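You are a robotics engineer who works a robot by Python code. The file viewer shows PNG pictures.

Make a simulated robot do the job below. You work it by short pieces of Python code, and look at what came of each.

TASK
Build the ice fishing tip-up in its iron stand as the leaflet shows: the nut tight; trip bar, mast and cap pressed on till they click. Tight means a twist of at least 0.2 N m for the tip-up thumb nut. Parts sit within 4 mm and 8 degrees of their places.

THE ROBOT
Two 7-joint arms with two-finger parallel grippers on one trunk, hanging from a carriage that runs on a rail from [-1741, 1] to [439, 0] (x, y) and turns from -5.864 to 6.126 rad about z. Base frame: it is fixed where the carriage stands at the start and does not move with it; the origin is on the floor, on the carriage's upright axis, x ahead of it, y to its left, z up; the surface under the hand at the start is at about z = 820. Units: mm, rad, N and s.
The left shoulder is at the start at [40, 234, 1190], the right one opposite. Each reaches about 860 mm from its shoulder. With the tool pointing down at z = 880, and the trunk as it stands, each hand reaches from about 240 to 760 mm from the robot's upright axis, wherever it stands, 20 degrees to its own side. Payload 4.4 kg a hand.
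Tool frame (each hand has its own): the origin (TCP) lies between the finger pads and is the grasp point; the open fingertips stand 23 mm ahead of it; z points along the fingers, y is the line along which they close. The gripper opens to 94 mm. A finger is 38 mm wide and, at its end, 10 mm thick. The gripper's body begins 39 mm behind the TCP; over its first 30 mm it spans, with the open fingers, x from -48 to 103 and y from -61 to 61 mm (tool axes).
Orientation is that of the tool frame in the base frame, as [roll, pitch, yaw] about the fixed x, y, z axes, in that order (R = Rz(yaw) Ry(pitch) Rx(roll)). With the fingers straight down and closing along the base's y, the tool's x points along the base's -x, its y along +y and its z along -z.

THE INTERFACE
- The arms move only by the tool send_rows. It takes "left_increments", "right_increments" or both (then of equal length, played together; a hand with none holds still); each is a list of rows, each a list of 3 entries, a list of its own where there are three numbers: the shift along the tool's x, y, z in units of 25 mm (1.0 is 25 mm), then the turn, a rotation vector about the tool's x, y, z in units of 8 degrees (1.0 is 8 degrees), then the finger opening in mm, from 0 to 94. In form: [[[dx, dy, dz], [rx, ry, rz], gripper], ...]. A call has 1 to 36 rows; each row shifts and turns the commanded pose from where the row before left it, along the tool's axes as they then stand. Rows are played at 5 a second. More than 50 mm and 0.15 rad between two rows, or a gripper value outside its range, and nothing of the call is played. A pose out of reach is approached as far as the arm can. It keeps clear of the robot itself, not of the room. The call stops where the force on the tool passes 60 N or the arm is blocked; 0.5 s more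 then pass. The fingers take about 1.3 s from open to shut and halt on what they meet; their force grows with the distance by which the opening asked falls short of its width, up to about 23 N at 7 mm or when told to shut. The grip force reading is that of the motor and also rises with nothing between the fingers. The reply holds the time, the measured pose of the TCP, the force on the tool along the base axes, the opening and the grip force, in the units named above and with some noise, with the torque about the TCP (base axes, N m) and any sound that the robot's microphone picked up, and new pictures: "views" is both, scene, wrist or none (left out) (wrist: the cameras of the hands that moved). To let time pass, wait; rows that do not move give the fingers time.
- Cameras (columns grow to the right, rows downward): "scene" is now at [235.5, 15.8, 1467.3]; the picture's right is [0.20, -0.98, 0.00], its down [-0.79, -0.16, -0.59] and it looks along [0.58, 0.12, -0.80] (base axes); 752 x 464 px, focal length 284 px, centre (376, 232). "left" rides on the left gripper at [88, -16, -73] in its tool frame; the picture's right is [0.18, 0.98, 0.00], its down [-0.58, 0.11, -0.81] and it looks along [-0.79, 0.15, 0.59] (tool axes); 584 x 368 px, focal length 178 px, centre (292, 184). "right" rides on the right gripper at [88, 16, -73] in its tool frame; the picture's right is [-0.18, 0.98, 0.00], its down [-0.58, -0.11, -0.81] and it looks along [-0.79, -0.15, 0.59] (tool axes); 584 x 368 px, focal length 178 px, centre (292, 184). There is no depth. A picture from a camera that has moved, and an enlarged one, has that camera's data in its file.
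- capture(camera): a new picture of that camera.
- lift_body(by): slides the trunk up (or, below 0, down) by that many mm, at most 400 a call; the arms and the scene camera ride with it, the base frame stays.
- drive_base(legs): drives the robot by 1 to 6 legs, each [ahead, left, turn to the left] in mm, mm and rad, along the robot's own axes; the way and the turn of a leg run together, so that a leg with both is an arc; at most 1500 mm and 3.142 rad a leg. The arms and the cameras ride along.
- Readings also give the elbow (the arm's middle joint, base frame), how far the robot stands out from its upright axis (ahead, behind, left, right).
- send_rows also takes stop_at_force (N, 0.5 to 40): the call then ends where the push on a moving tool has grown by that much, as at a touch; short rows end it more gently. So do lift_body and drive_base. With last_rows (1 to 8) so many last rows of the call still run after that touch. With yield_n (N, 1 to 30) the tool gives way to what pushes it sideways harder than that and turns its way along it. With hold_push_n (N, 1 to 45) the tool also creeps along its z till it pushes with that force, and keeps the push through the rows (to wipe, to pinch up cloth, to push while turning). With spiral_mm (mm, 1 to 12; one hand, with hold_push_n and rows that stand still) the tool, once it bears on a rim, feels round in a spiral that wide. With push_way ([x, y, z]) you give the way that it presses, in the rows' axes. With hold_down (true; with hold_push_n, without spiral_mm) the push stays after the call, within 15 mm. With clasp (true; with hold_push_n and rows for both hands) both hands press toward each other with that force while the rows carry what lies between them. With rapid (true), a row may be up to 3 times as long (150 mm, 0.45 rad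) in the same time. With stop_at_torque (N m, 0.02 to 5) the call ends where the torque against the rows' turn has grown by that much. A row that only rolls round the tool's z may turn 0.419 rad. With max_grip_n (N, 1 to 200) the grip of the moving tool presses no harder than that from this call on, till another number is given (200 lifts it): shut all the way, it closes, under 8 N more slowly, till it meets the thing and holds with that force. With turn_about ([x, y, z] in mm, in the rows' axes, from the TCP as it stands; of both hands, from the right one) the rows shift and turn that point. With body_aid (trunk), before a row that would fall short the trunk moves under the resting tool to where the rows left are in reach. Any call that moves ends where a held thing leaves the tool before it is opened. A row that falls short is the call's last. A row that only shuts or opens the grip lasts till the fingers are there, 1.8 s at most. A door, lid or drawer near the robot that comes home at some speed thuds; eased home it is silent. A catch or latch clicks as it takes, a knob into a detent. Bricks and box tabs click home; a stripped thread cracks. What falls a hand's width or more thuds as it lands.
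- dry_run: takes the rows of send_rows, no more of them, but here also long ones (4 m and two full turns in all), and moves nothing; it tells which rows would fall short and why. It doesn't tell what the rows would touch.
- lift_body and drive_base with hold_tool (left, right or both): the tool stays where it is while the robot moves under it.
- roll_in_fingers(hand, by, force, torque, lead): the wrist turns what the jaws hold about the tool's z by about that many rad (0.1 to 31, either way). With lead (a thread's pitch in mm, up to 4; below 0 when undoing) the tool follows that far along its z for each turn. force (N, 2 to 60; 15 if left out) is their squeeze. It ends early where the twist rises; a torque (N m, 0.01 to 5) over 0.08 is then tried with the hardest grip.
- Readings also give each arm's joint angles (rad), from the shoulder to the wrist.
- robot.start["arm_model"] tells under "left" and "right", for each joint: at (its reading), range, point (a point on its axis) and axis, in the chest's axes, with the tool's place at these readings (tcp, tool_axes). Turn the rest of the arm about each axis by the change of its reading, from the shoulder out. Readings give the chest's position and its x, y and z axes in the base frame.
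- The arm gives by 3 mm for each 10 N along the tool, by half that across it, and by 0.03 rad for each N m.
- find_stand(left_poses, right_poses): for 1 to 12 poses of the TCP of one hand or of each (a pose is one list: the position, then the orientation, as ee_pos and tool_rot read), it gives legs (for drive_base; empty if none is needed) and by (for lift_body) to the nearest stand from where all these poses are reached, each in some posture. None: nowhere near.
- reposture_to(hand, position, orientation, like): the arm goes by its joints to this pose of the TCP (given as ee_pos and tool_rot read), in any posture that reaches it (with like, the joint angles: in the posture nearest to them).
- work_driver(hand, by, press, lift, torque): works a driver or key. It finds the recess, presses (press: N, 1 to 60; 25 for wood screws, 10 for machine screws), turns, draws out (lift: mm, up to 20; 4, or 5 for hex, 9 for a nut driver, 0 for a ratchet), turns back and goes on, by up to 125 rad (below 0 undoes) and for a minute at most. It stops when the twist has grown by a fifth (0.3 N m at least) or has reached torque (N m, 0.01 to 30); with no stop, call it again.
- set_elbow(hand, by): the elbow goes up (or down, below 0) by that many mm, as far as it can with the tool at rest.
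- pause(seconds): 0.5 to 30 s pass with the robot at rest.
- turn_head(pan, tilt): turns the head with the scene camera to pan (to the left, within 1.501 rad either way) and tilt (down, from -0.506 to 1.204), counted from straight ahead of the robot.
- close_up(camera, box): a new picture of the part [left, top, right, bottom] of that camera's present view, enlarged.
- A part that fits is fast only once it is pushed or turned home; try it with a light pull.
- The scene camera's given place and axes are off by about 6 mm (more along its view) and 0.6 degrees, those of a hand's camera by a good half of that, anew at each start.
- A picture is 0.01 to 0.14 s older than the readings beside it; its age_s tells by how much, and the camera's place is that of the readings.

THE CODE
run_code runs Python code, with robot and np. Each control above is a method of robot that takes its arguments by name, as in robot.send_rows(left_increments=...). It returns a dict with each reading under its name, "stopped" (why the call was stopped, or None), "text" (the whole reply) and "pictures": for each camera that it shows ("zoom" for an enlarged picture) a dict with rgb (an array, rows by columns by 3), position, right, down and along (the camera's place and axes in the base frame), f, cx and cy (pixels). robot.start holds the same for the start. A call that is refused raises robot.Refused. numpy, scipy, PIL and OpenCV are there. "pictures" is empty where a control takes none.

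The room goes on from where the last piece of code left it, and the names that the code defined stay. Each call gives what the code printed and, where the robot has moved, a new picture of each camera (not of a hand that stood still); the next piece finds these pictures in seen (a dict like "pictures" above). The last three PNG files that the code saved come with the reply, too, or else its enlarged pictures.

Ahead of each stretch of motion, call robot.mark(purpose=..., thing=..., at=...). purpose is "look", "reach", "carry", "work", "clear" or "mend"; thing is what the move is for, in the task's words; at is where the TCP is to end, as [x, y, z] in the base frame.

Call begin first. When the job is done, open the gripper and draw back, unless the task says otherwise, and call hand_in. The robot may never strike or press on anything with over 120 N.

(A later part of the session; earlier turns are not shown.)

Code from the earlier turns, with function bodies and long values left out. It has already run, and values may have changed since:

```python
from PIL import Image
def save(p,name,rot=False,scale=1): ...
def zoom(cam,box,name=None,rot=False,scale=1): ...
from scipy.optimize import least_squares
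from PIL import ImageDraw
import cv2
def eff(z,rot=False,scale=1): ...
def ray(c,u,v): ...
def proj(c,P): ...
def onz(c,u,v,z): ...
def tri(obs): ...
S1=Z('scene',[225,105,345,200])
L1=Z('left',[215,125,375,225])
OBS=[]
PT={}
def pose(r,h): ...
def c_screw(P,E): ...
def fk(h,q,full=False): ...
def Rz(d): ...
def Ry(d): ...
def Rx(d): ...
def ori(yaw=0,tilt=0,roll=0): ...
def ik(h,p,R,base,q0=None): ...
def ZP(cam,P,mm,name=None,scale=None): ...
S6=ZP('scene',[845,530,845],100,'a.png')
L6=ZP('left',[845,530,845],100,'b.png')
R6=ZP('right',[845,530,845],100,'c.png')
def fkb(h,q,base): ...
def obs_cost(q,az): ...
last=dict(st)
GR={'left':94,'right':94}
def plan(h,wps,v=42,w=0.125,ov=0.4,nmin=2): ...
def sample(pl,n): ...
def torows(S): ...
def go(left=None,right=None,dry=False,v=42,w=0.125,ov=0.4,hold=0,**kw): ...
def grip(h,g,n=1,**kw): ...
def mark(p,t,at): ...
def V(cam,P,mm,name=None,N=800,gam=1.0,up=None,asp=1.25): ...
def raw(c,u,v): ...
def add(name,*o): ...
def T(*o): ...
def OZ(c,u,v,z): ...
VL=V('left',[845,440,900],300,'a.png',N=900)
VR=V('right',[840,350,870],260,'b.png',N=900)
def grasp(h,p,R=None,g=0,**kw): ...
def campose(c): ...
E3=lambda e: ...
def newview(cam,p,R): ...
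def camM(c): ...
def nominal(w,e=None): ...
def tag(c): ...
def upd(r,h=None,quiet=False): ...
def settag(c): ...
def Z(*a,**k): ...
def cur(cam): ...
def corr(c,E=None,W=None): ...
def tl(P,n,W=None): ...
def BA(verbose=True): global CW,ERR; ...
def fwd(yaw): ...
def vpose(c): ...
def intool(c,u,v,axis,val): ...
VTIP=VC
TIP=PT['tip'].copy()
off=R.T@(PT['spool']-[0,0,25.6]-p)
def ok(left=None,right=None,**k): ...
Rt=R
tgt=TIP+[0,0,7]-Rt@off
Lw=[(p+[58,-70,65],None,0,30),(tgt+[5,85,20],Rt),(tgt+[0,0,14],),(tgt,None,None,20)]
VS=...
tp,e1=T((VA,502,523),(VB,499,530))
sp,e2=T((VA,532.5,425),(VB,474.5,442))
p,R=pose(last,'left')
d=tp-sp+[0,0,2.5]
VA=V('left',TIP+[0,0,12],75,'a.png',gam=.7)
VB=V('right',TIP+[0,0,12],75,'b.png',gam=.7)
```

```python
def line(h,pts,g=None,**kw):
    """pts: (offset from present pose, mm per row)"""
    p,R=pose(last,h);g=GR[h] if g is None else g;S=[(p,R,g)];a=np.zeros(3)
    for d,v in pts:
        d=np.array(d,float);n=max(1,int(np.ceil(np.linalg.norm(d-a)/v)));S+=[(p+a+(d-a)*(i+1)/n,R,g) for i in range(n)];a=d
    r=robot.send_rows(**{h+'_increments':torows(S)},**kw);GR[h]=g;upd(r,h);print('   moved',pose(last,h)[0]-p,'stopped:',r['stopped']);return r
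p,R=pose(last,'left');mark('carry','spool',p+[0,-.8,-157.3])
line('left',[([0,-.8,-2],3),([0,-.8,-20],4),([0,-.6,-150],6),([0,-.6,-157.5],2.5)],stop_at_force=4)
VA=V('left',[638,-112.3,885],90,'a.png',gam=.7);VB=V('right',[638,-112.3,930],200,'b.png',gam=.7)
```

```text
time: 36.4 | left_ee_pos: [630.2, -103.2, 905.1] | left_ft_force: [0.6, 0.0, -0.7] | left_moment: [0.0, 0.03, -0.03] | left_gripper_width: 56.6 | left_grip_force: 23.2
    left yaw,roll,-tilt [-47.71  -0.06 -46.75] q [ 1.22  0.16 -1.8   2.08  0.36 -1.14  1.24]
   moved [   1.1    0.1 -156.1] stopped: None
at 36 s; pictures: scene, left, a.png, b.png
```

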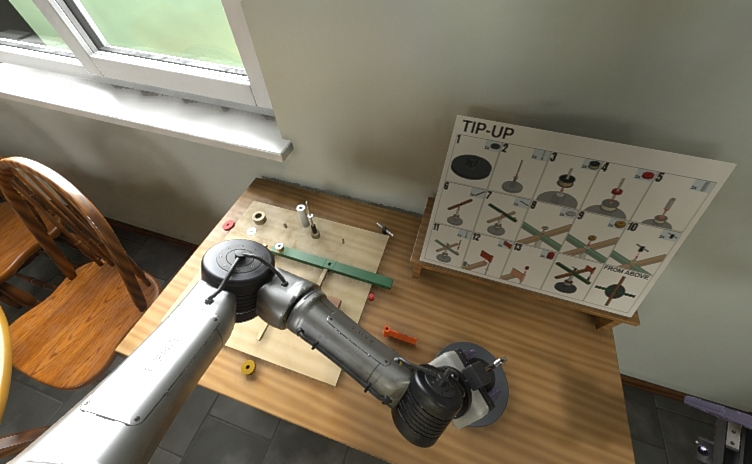

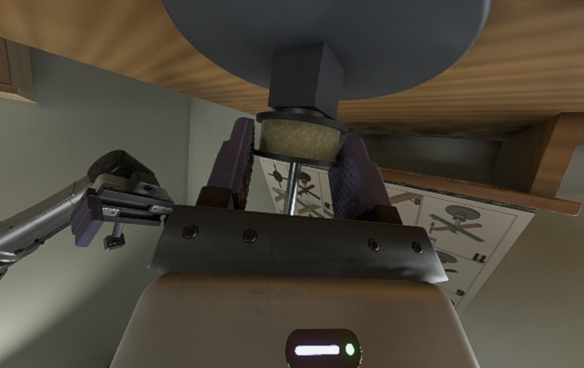

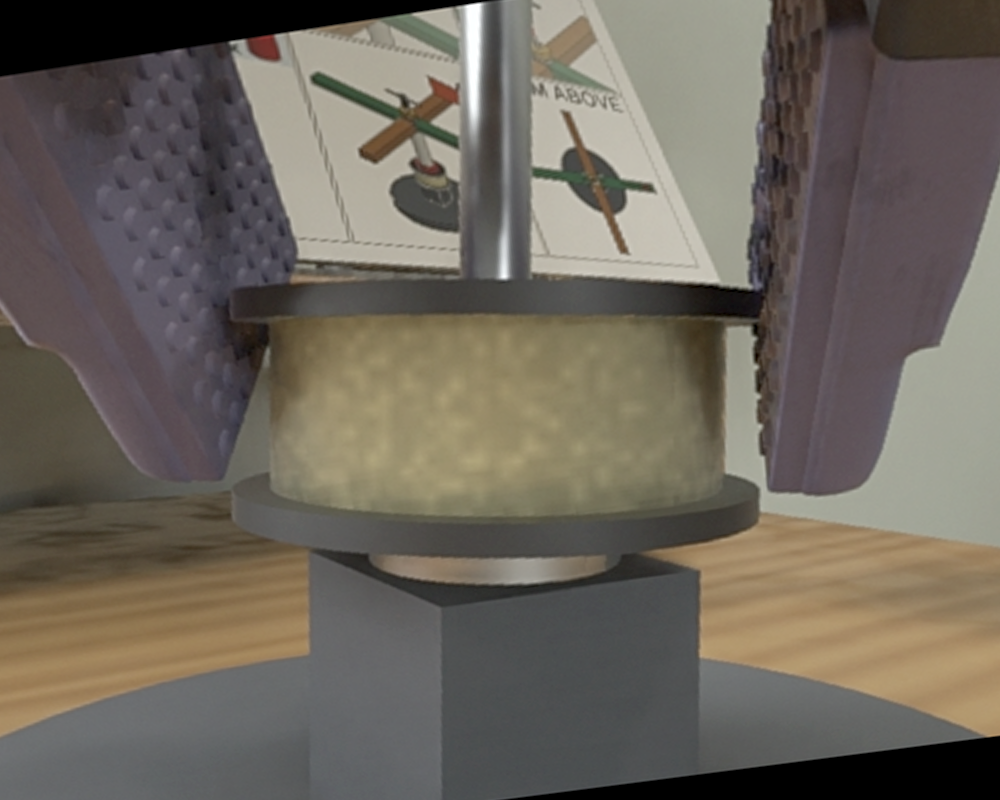

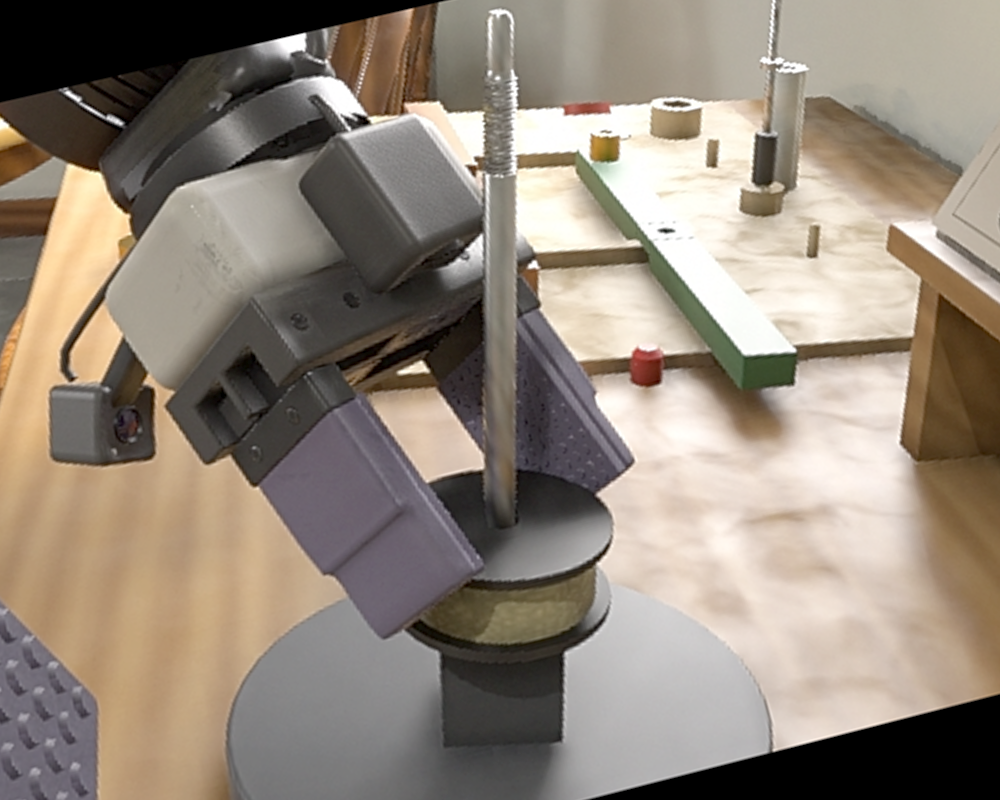

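```python
cs=[o[1] for o in OBS if o[0]=='red'][-2:]+[R6,S1]
def cyl(c0,n,r,h,N=48):
    n=np.array(n,float)/np.linalg.norm(n);a=np.cross(n,[1,0,0]);a/=np.linalg.norm(a);b=np.cross(n,a);t=np.linspace(0,2*np.pi,N,endpoint=False)
    ring=np.outer(np.cos(t),a)*r+np.outer(np.sin(t),b)*r;return np.vstack([c0+ring,c0-n*h+ring])
dirs=np.stack([np.cos(np.arange(24)*np.pi/12),np.sin(np.arange(24)*np.pi/12)],1)
sup=[]
for c in cs[:3]:
    im=c['rgb'].astype(float);m=((im[...,0]-im[...,1])-1.5*(im[...,1]-im[...,2])>22)&(im[...,0]>60)
    n,lab=cv2.connectedComponents(m.astype(np.uint8));u,v=proj(corr(c),PT['red']+[9,0,0]).astype(int)
    yy,xx=np.nonzero(lab==lab[v,u]);sup.append((np.stack([xx+.5,yy+.5],1)@dirs.T).max(0)+.3);print(len(xx))
def rres(x):
    X=cyl(x[:3],[x[3],x[4],1],x[5],x[6]);return np.r_[np.concatenate([(proj(corr(c),X)@dirs.T).max(0)-s for c,s in zip(cs,sup)]),(x[:3]-PT['red'])*3]
s=least_squares(rres,np.r_[PT['red'],0,.3,16,8],loss='soft_l1');RED=s.x;print(RED,PT['red'],np.degrees(np.arctan(RED[3:5])),np.abs(s.fun).mean())
ims=[]
for c in cs:
    im=Image.fromarray(c['rgb']);uv=proj(corr(c),cyl(RED[:3],[RED[3],RED[4],1],RED[5],RED[6]));m=uv.mean(0);hs=np.ptp(uv,axis=0).max()*.7
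    box=[int(a) for a in (*(m-hs),*(m+hs))];im=im.crop(box);k=400/im.width;im=im.resize((400,int(im.height*k)),Image.LANCZOS);d=ImageDraw.Draw(im)
    for u,v in (uv-box[:2])*k: d.ellipse([u-1,v-1,u+1,v+1],fill='blue')
    ims.append(np.array(im.resize((400,400))))
Image.fromarray(np.hstack(ims)).save('a.png')
print('peg',T((VL,652,517),(VR,577,357),(S1,666,485)),'board',PT['boardc'],PT['table_fl'],PT['washer'],PT['g_nl'],PT['socket'],PT['tube'],PT['mast_t'])
print('rail end',T((VL,537,666),(S1,568,615),(L1,486,381)),'board edge',OZ(S6,445,545,PT['boardc'][2]),OZ(L6,233,734,PT['boardc'][2]),OZ(L6,480,440,PT['boardc'][2]))
```

```text
859
7889
37640
[826.82 569.34 832.7   -0.01   0.28  16.97   8.21] [827.06 569.05 832.79] [-0.36 15.8 ] 0.34484682962601587
peg (array([870.46, 414.93, 845.86]), array([0.46, 0.3 , 0.6 ])) board [930.38 554.33 827.22] [1026.47  608.67  818.61] [827.87 496.64 830.81] [781.87 407.67 845.83] [792.45 382.86 862.42] [895.68 367.02 899.55] [870.3  325.07 962.39]
rail end (array([799.45, 429.62, 837.78]), array([0.6 , 0.54, 0.42])) board edge [796.3  555.85 827.22] [745.04 562.56 827.22] [839.85 555.49 827.22]
at 36 s; pictures: a.png
```

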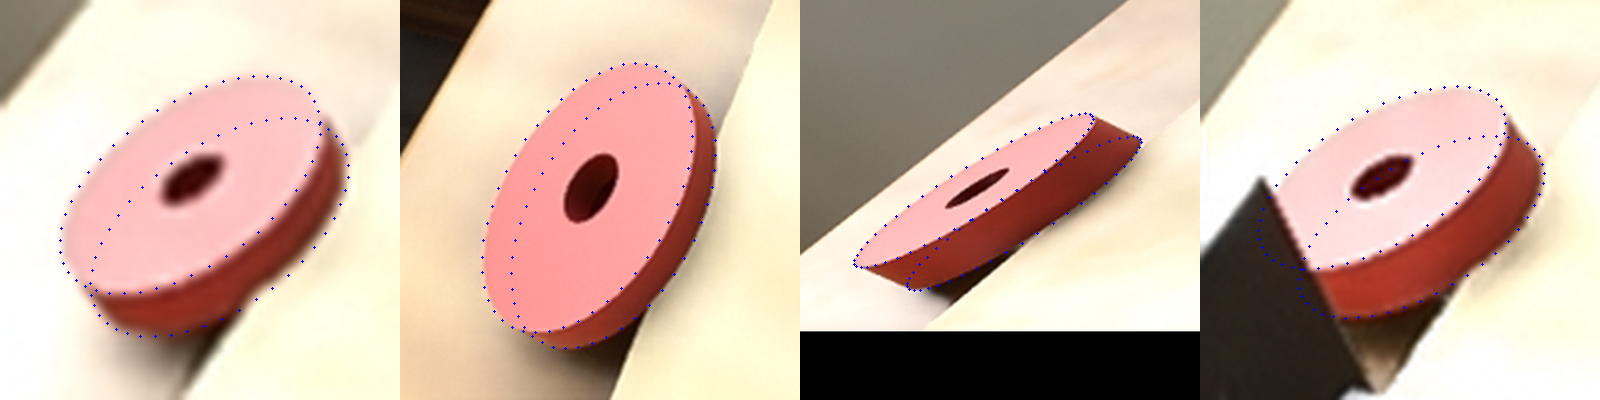

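```python
nR=np.array([RED[3],RED[4],1]);nR/=np.linalg.norm(nR);cR=RED[:3]-4*nR
Rd=ori(90,36.2);gd=cR-Rd@[14,0,18];print(gd,(gd+Rd@[19,0,23]))
p,R=pose(last,'left')
Lw=[(p-55*fwd(-48)+[12,12,30],None,76,25),([760,400,1000],ori(75,38),50),(gd+[0,0,75],Rd),(gd+[0,0,22],None,None,22)]
for a in sample(plan('left',Lw,ov=.4,w=.14),24): print(a[0],'cam',a[0]+a[1]@[110,-16,-70],'shaft in tool',a[1].T@([638,-112.3,a[0][2]]-a[0]))
ok(Lw,ov=.4,w=.14)
```

```text
[826.84 568.91 851.65] [826.84 567.17 821.87]
[ 630.2 -103.2  905.1] cam [533.32 -20.51 872.95] shaft in tool [-8.21 -0.35  8.73]
[624.99 -92.09 911.4 ] cam [528.11  -9.4  879.26] shaft in tool [-16.24  -3.97  17.27]
[614.46 -69.65 924.13] cam [517.58  13.03 891.99] shaft in tool [-32.46 -11.28  34.53]
[607.8  -47.83 934.65] cam [509.16  32.8  902.64] shaft in tool [-46.29 -22.45  49.21]
[611.38 -32.9  937.61] cam [507.78  41.44 906.04] shaft in tool [-50.42 -39.95  53.62]
[618.41 -12.42 940.56] cam [507.84  51.44 909.74] shaft in tool [-52.03 -67.43  55.72]
[627.6   14.34 944.42] cam [509.5   63.59 914.69] shaft in tool [ -48.91 -104.29   53.63]
[638.54  46.2  949.01] cam [514.01  76.99 920.72] shaft in tool [ -37.26 -147.66   43.95]
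[650.83  82.   954.17] cam [522.5   91.17 927.64] shaft in tool [ -14.01 -192.74   23.97]
[664.06 120.56 959.73] cam [535.82 106.1  935.2 ] shaft in tool [  22.37 -233.12   -7.42]
[677.84 160.7  965.51] cam [554.29 122.09 943.13] shaft in tool [  71.09 -261.98  -49.28]
[691.76 201.24 971.36] cam [577.54 139.62 951.11] shaft in tool [ 129.   -273.59  -98.52]
[705.42 241.03 977.09] cam [604.49 158.96 958.85] shaft in tool [ 191.13 -264.92 -150.56]
[718.41 278.87 982.54] cam [633.5  180.01 966.05] shaft in tool [ 251.74 -236.59 -200.33]
[730.34 313.6  987.55] cam [662.58 202.08 972.47] shaft in tool [ 305.68 -192.86 -243.48]
[740.79 344.04 991.94] cam [689.61 223.87 977.92] shaft in tool [ 349.4  -140.85 -277.29]
[749.36 369.02 995.54] cam [712.62 243.6  982.26] shaft in tool [ 381.45  -89.15 -301.03]
[758.12 393.58 995.48] cam [733.56 265.16 982.8 ] shaft in tool [ 408.1   -41.02 -319.56]
[772.58 431.5  985.1 ] cam [759.91 301.28 973.32] shaft in tool [ 443.32   12.83 -342.25]
[789.14 473.65 968.02] cam [785.87 342.77 957.25] shaft in tool [ 479.22   63.3  -364.03]
[805.99 516.23 949.53] cam [811.34 385.34 939.79] shaft in tool [ 512.78  116.17 -383.19]
[819.84 551.21 934.3 ] cam [832.27 420.74 925.41] shaft in tool [ 537.92  163.57 -396.49]
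[826.67 568.47 912.44] cam [842.58 438.35 903.95] shaft in tool [ 549.43  188.2  -402.19]
[826.84 568.91 887.06] cam [842.84 438.81 878.58] shaft in tool [ 549.71  188.84 -402.33]
[826.84 568.91 873.65] cam [842.84 438.81 865.17] shaft in tool [ 549.71  188.84 -402.33]
at 36 s; pictures: scene
```

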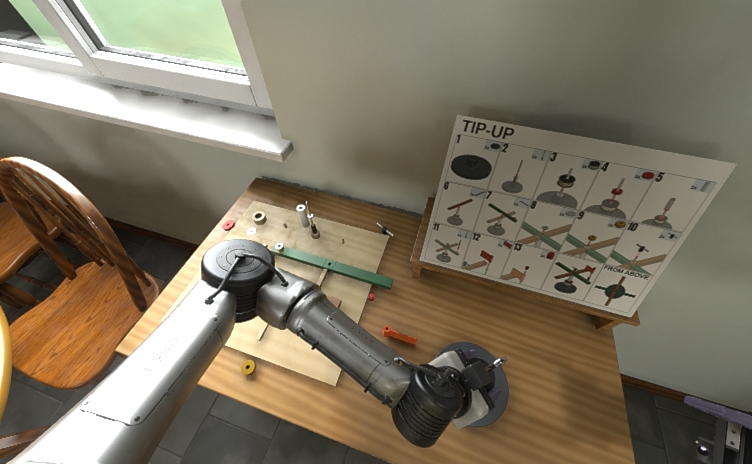

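```python
mark('clear','spool',Lw[0][0]);grip('left',76)
mark('reach','red disc',gd);go(Lw,ov=.4,w=.14)
VA=V('left',cR+[0,0,12],80,'a.png',gam=.8);VS=V('scene',cR+[0,-50,20],220,'b.png');VB=V('right',cR+[0,-40,40],200,'c.png',gam=.8)
```

```text
time: 37.4 | left_ee_pos: [630.2, -103.2, 905.1] | left_ft_force: [0.6, 0.6, 0.0] | left_mean force: [-0.05, -0.14, 0.01] | left_moment: [-0.01, 0.04, 0.01] | left_gripper_width: 75.6 | left_grip_force: 0.1
    left yaw,roll,-tilt [-47.71  -0.06 -46.75] q [ 1.22  0.16 -1.8   2.08  0.36 -1.14  1.24]
time: 44.5 | left_ee_pos: [829.3, 568.1, 871.1] | left_ft_force: [-0.2, 0.0, 0.4] | left_moment: [-0.01, 0.0, -0.03] | left_gripper_width: 49.4 | left_grip_force: 0.1
    left yaw,roll,-tilt [ 89.72  -0.21 -36.1 ] q [ 1.15  0.79 -1.36  1.11  0.73 -1.51  1.86]
scene camera moved [ 492.    39.1 1465.9]
at 45 s; pictures: scene, left, a.png, b.png, c.png
```

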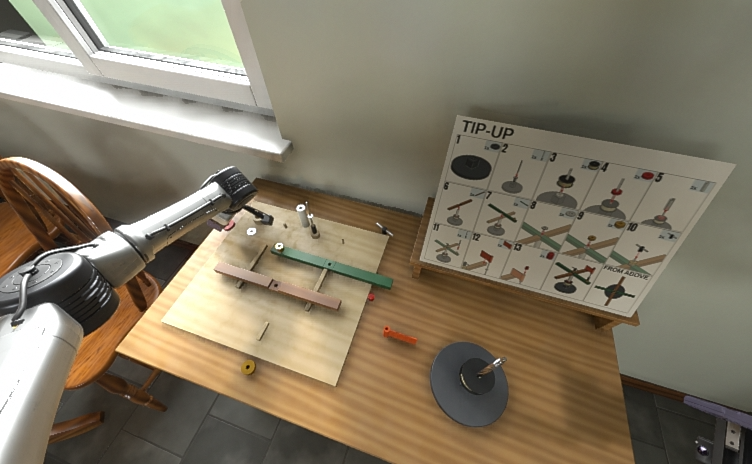

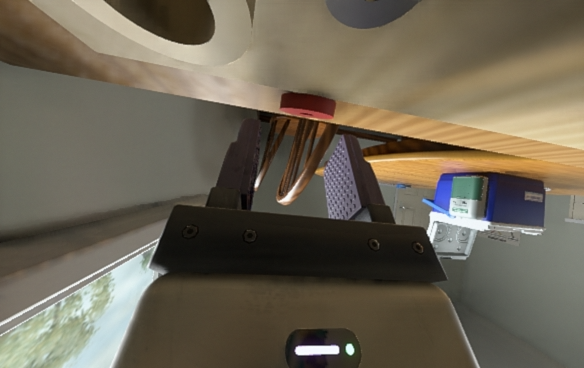

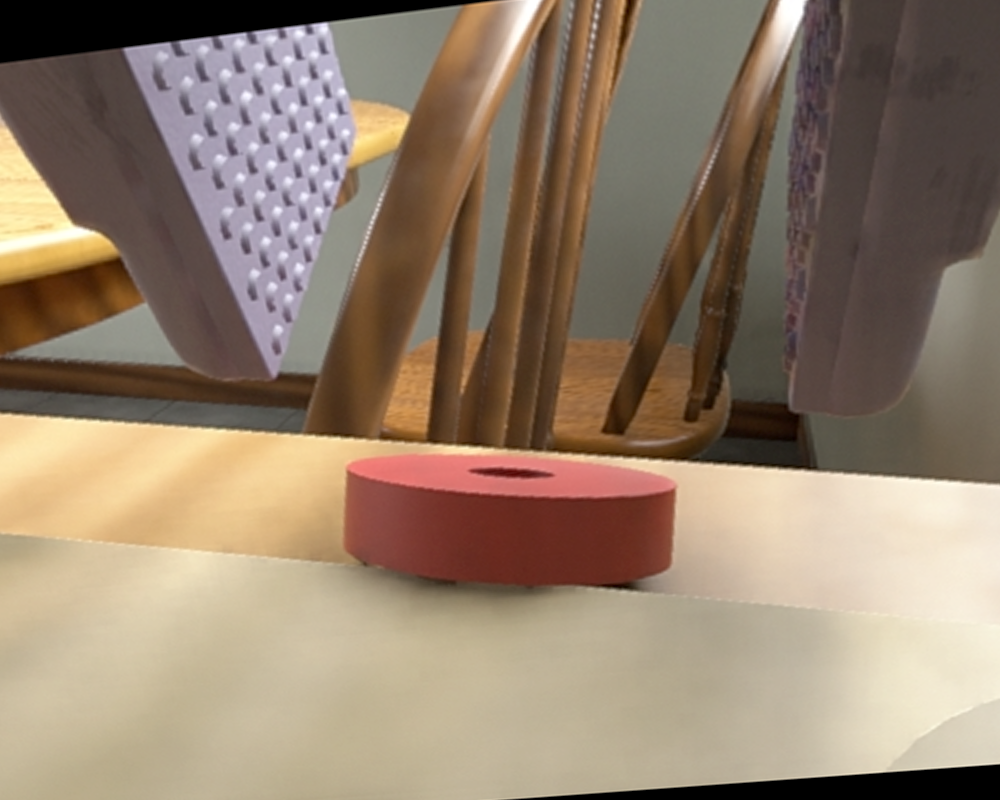

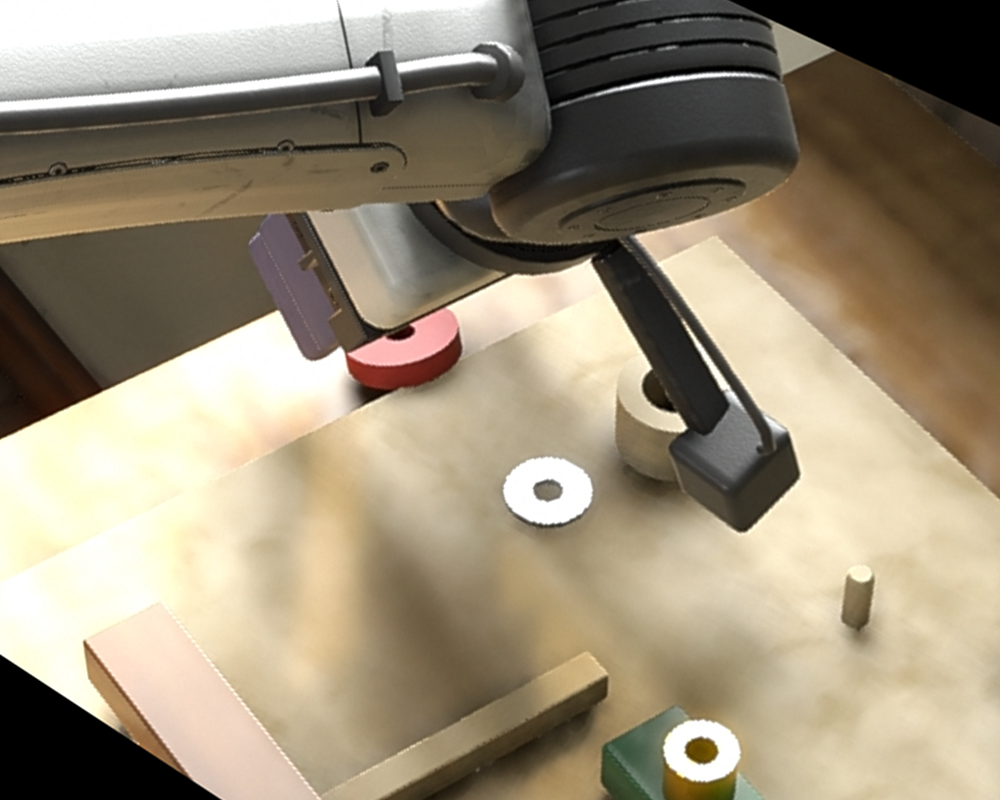

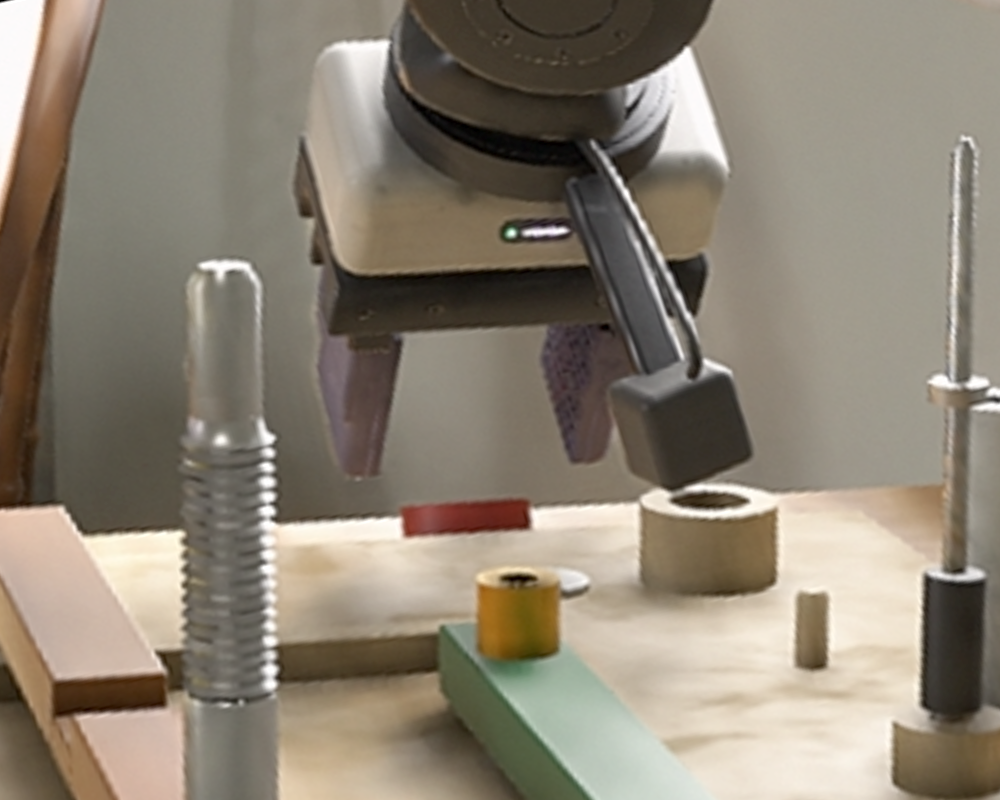

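```python
add('red',(VA,511.5,472.5));add('washer',(VS,548,490));add('socket',(VS,701,749));add('boardc',(VS,714,237));add('g_nl',(VS,601,749))
add('b_nl',(VS,84,641),(L1,195,517));add('b_fl',(VS,158,602),(VB,63,506))
BA(['red','washer','boardc','b_nl','b_fl','socket','tube','tip'])
p,R=pose(last,'left');pv,Rv=vpose(VA)
f1,f2=intool(VA,275,379,2,23),intool(VA,790,411,2,23);print(f1,f2,pv+Rv@f1,pv+Rv@f2,pv-p)
cR=PT['red']-4*nR;gd=cR-R@[14,0,18]+(p-pv);print(gd,gd-p)
```

```text
cost 41.219319156448734 557 273 worst view shift 2.0
scene [2.31 3.21 6.76] [-0.49  0.19 -0.13] sd [1.03 1.06 0.93 0.1  0.1  0.09]
left [3.78 1.26 5.99] [ 0.37 -0.11 -0.43] sd [0.21 0.43 0.44 0.07 0.07 0.06]
right [5.18 0.78 9.01] [-0.03  0.34  0.22] sd [0.2  0.46 0.51 0.08 0.05 0.05]
b_fl [712.25 505.33 853.72] sd [0.91 1.61 1.45] [1.0, 0.9]
b_nl [689.87 504.96 852.99] sd [1.3  1.48 2.01] [0.5, 0.8]
boardc [930.69 554.4  827.21] sd [0.65 0.71 0.5 ] [0.9, 0.3, 0.8, 0.5, 0.4, 0.0]
red [827.51 569.36 832.57] sd [0.38 0.65 0.58] [0.7, 0.3, 1.1, 0.4, 0.8, 0.6]
socket [792.72 382.96 862.43] sd [0.58 0.62 0.78] [0.3, 0.3, 0.8, 0.2, 0.8, 1.1]
tip [ 637.84 -112.66 1025.83] sd [0.39 0.45 0.34] [0.6, 0.6, 0.3]
tube [895.86 367.03 899.55] sd [0.6  0.46 0.65] [0.4, 0.4, 0.8, 0.1, 0.4]
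washer [828.17 496.7  830.77] sd [0.52 0.52 0.83] [1.1, 0.5, 0.7, 0.4, 0.3, 0.8]
[17.83 25.98 23.  ] [ 18.09 -25.49  23.  ] [803.31 567.33 841.88] [854.78 566.87 841.92] [-0.12 -0.03 -0.03]
[827.57 569.02 851.54] [ -1.73   0.92 -19.56]
at 45 s; pictures: none, as the robot has not moved
```

```python
r=line('left',[((gd-p)*[1,1,.5],5),(gd-p,3.5)],g=44,stop_at_force=3)
if not r['stopped']: grip('left',0,2)
VA=V('left',cR+[0,0,8],70,'a.png',gam=.8);VS=V('scene',cR+[0,-50,20],220,'b.png')
```

```text
time: 45.9 | left_ee_pos: [826.5, 567.5, 852.6] | left_ft_force: [-0.7, -0.7, -0.5] | left_moment: [0.0, -0.03, -0.02] | left_gripper_width: 43.5 | left_grip_force: 0.0
    left yaw,roll,-tilt [ 89.72  -0.21 -36.1 ] q [ 1.12  0.78 -1.36  1.08  0.72 -1.48  1.87]
   moved [ -2.8  -0.6 -18.5] stopped: None
time: 46.8 | left_ee_pos: [826.4, 567.5, 852.4] | left_ft_force: [-0.5, 0.0, 0.1] | left_mean force: [-0.27, 0.15, -0.29] | left_moment: [0.03, -0.01, 0.01] | left_gripper_width: 32.3 | left_grip_force: 23.7
    left yaw,roll,-tilt [ 89.72  -0.21 -36.1 ] q [ 1.12  0.78 -1.36  1.08  0.72 -1.48  1.87]
at 47 s; pictures: scene, left, a.png, b.png
```

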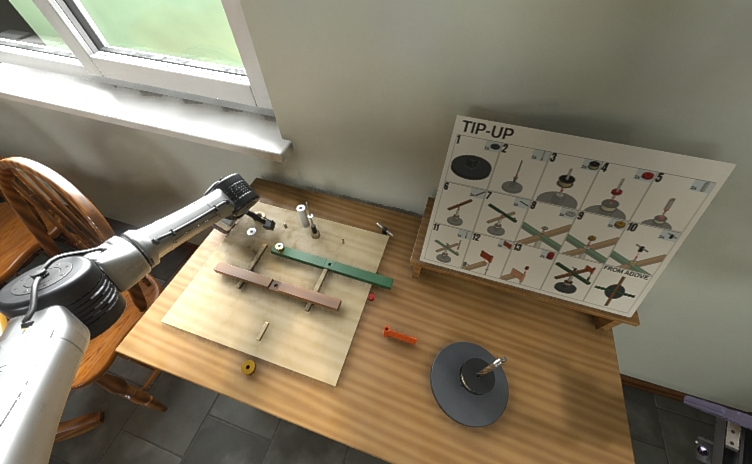

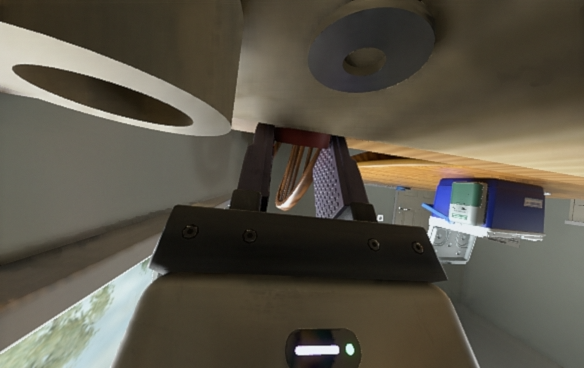

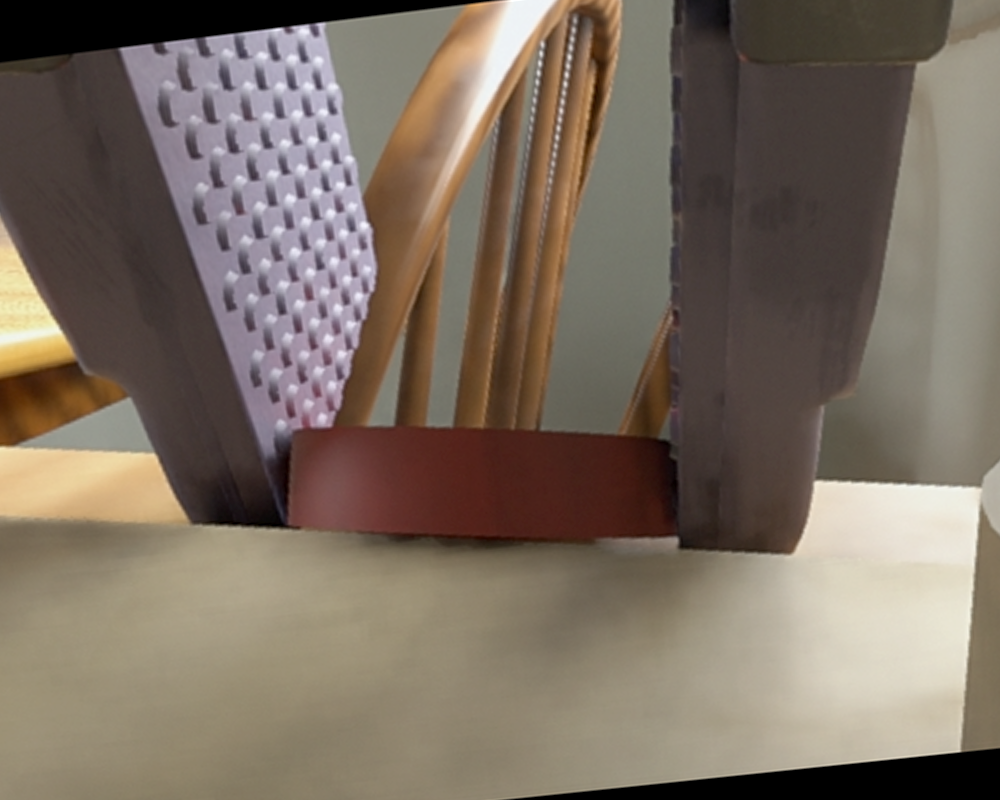

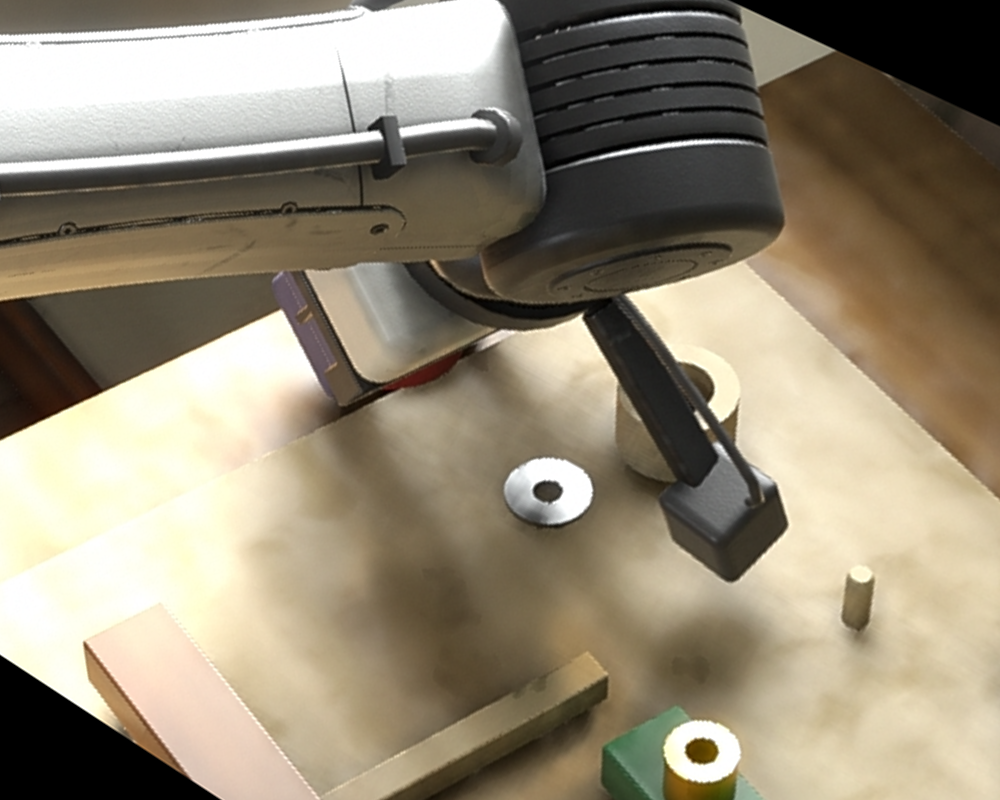

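```python
VW=V('left',PT['washer'],32,'c.png',gam=.6)
p,R=pose(last,'left');off=R.T@(cR-4*nR-p);off[1]=0;nt=R.T@nR;th=np.degrees(np.arctan2(-nt[0],-nt[2]));print(off,nt,th)
Rt=ori(-22,th);tgt=TIP+[0,0,7]-Rt@off
Lw=[(p+[-5,3,70],None,0,28),([735,370,1030],ori(62,44)),(tgt+[0,0,30],Rt),(tgt,None,None,20)]
for a in sample(plan('left',Lw,ov=.45,w=.14),12): print(a[0],'cam',a[0]+a[1]@[110,-16,-70])
if ok(Lw,ov=.45,w=.14):
    mark('carry','red disc',tgt);go(Lw,ov=.45,w=.14);print(tgt)
    VA=V('left',TIP+[0,0,6],55,'a.png',gam=.7);VB=V('right',TIP+[0,0,6],55,'b.png',gam=.7)
```

```text
[16.47  0.   22.07] [-0.79  0.   -0.62] 51.89618025351317
[826.4 567.5 852.4] cam [841.79 437.3  844.21]
[824.16 568.84 883.76] cam [839.55 438.64 875.58]
[812.11 548.74 933.09] cam [820.71 418.05 923.02]
[784.09 483.92 968.86] cam [772.43 354.04 953.03]
[ 751.36  403.76 1008.39] cam [714.68 279.64 985.9 ]
[ 724.11  318.42 1035.87] cam [ 660.31  206.93 1008.41]
[ 708.05  245.38 1045.4 ] cam [ 621.91  150.84 1015.43]
[ 689.16  157.98 1056.21] cam [ 582.     89.65 1022.95]
[ 669.47   66.95 1067.46] cam [ 548.67   30.82 1030.6 ]
[ 651.58  -15.8  1077.69] cam [ 526.56  -20.4  1037.62]
[ 638.06  -78.33 1085.41] cam [ 515.22  -58.94 1043.1 ]
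[ 631.49 -108.71 1083.14] cam [ 511.36  -77.92 1039.81]
[ 631.23 -109.9  1059.32] cam [ 511.23  -78.67 1015.95]
time: 52.8 | left_ee_pos: [633.8, -111.2, 1059.1] | left_ft_force: [-0.2, -0.1, -0.4] | left_moment: [0.03, 0.0, 0.03] | left_gripper_width: 32.3 | left_grip_force: 23.2
    left yaw,roll,-tilt [-22.02   0.06 -52.02] q [ 1.71 -0.04 -1.75  2.17  0.69 -1.54  1.85]
[ 631.23 -109.9  1059.32]
at 53 s; pictures: scene, left, c.png, a.png, b.png
```

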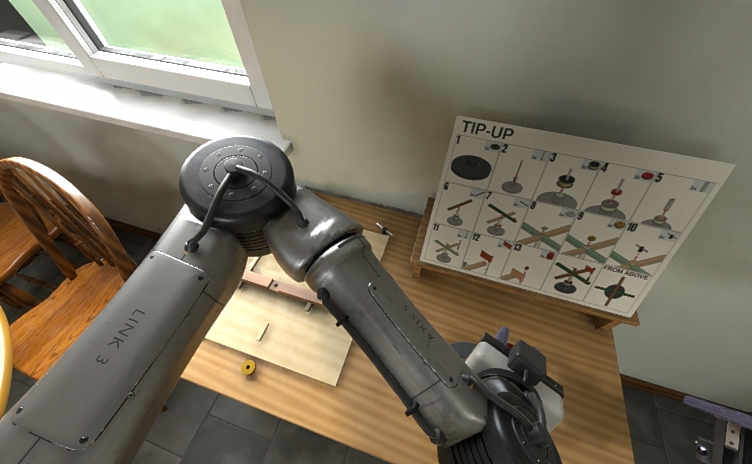

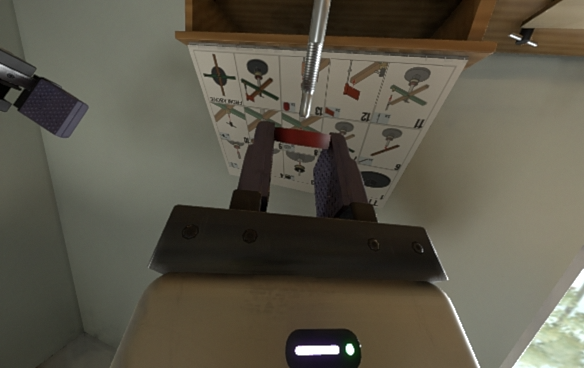

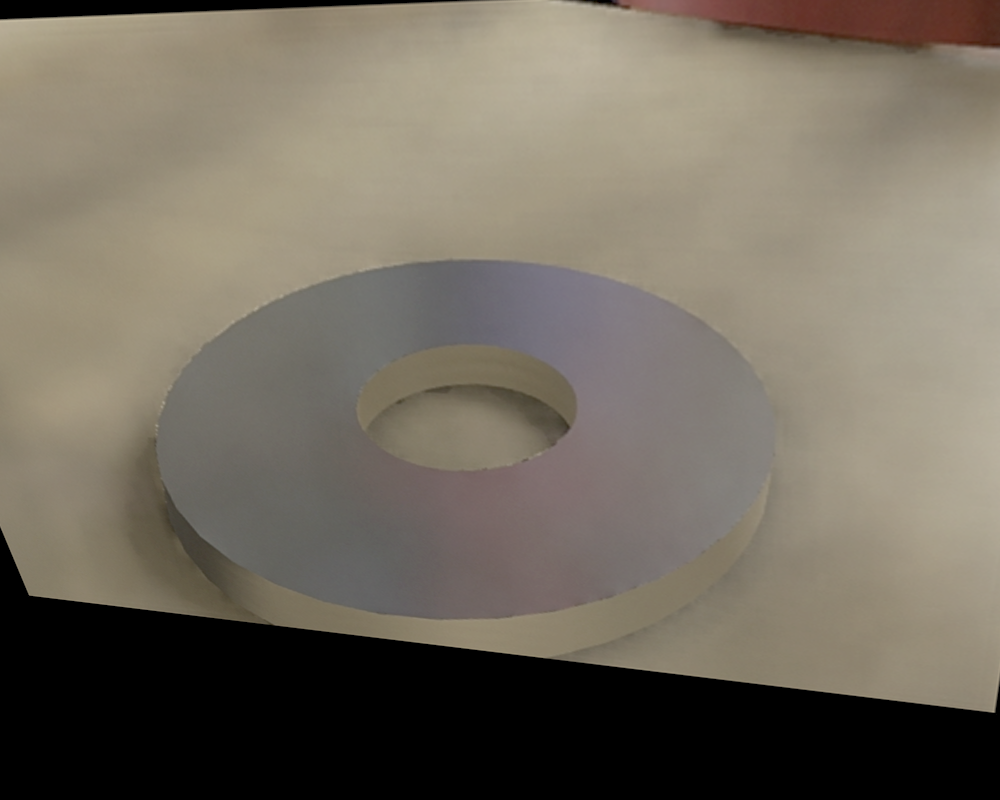

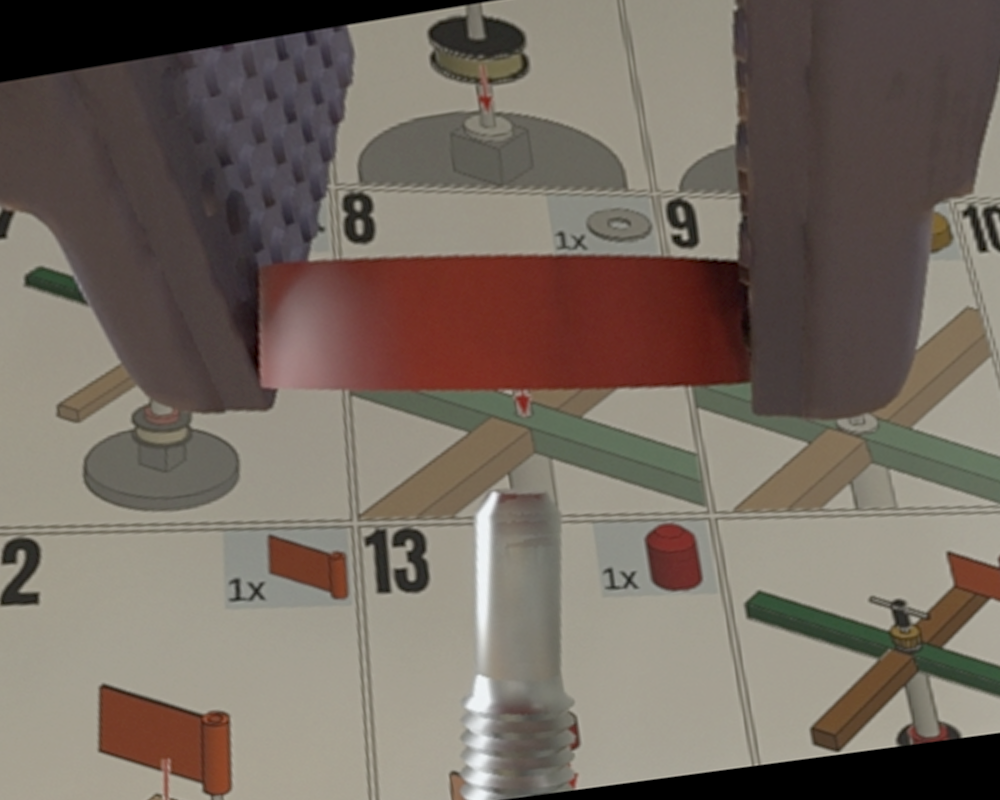

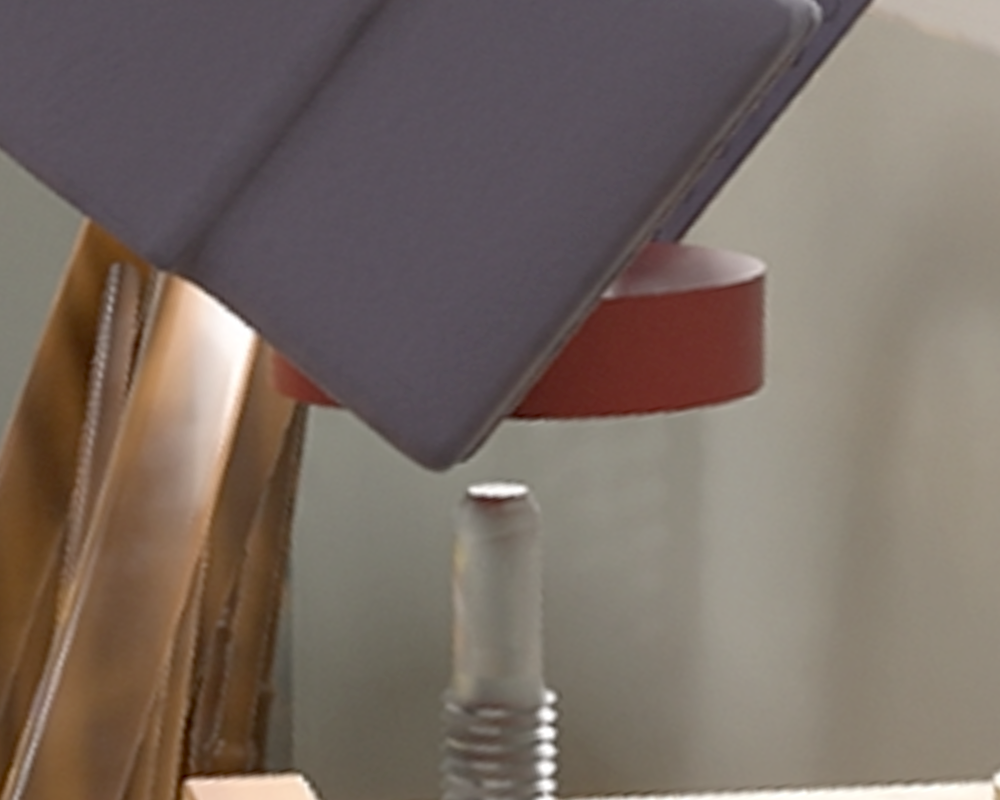

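```python
add('washer',(VW,467,404));add('tip',(VA,518.5,492))
tp,e1=T((VA,518.5,492),(VB,498,490));sp,e2=T((VA,506.5,384),(VB,519.5,387));d=tp-sp;print(tp,e1,sp,e2,d)
p,R=pose(last,'left');print('axis ahead of TCP',(sp-p)@fwd(-22));dz=896.7-sp[2];dxy=d*[1,1,0]
mark('carry','red disc',p+dxy+[0,0,dz])
line('left',[(d+[0,0,2.5],2.5),(d+[0,0,-20],4),(dxy+[0,0,dz+6],6),(dxy+[0,0,dz-.3],2.5)],stop_at_force=3.5)
VA=V('left',[638,-112.3,905],90,'a.png',gam=.7);VB=V('right',[638,-112.3,950],200,'b.png',gam=.7)
```

```text
[ 637.53 -113.79 1025.54] [0.13 0.13] [ 639.13 -113.32 1032.76] [0.04 0.04] [-1.6  -0.46 -7.22]
axis ahead of TCP 5.742109278227147
time: 59.6 | left_ee_pos: [631.3, -108.6, 924.8] | left_ft_force: [0.4, 0.4, 1.1] | left_moment: [-0.01, -0.02, 0.02] | left_gripper_width: 32.3 | left_grip_force: 23.2
    left yaw,roll,-tilt [-21.91   0.06 -51.97] q [ 1.49 -0.1  -2.03  2.06  0.38 -1.49  1.96]
   moved [  -2.5    2.6 -134.3] stopped: None
at 60 s; pictures: scene, left, a.png, b.png
```

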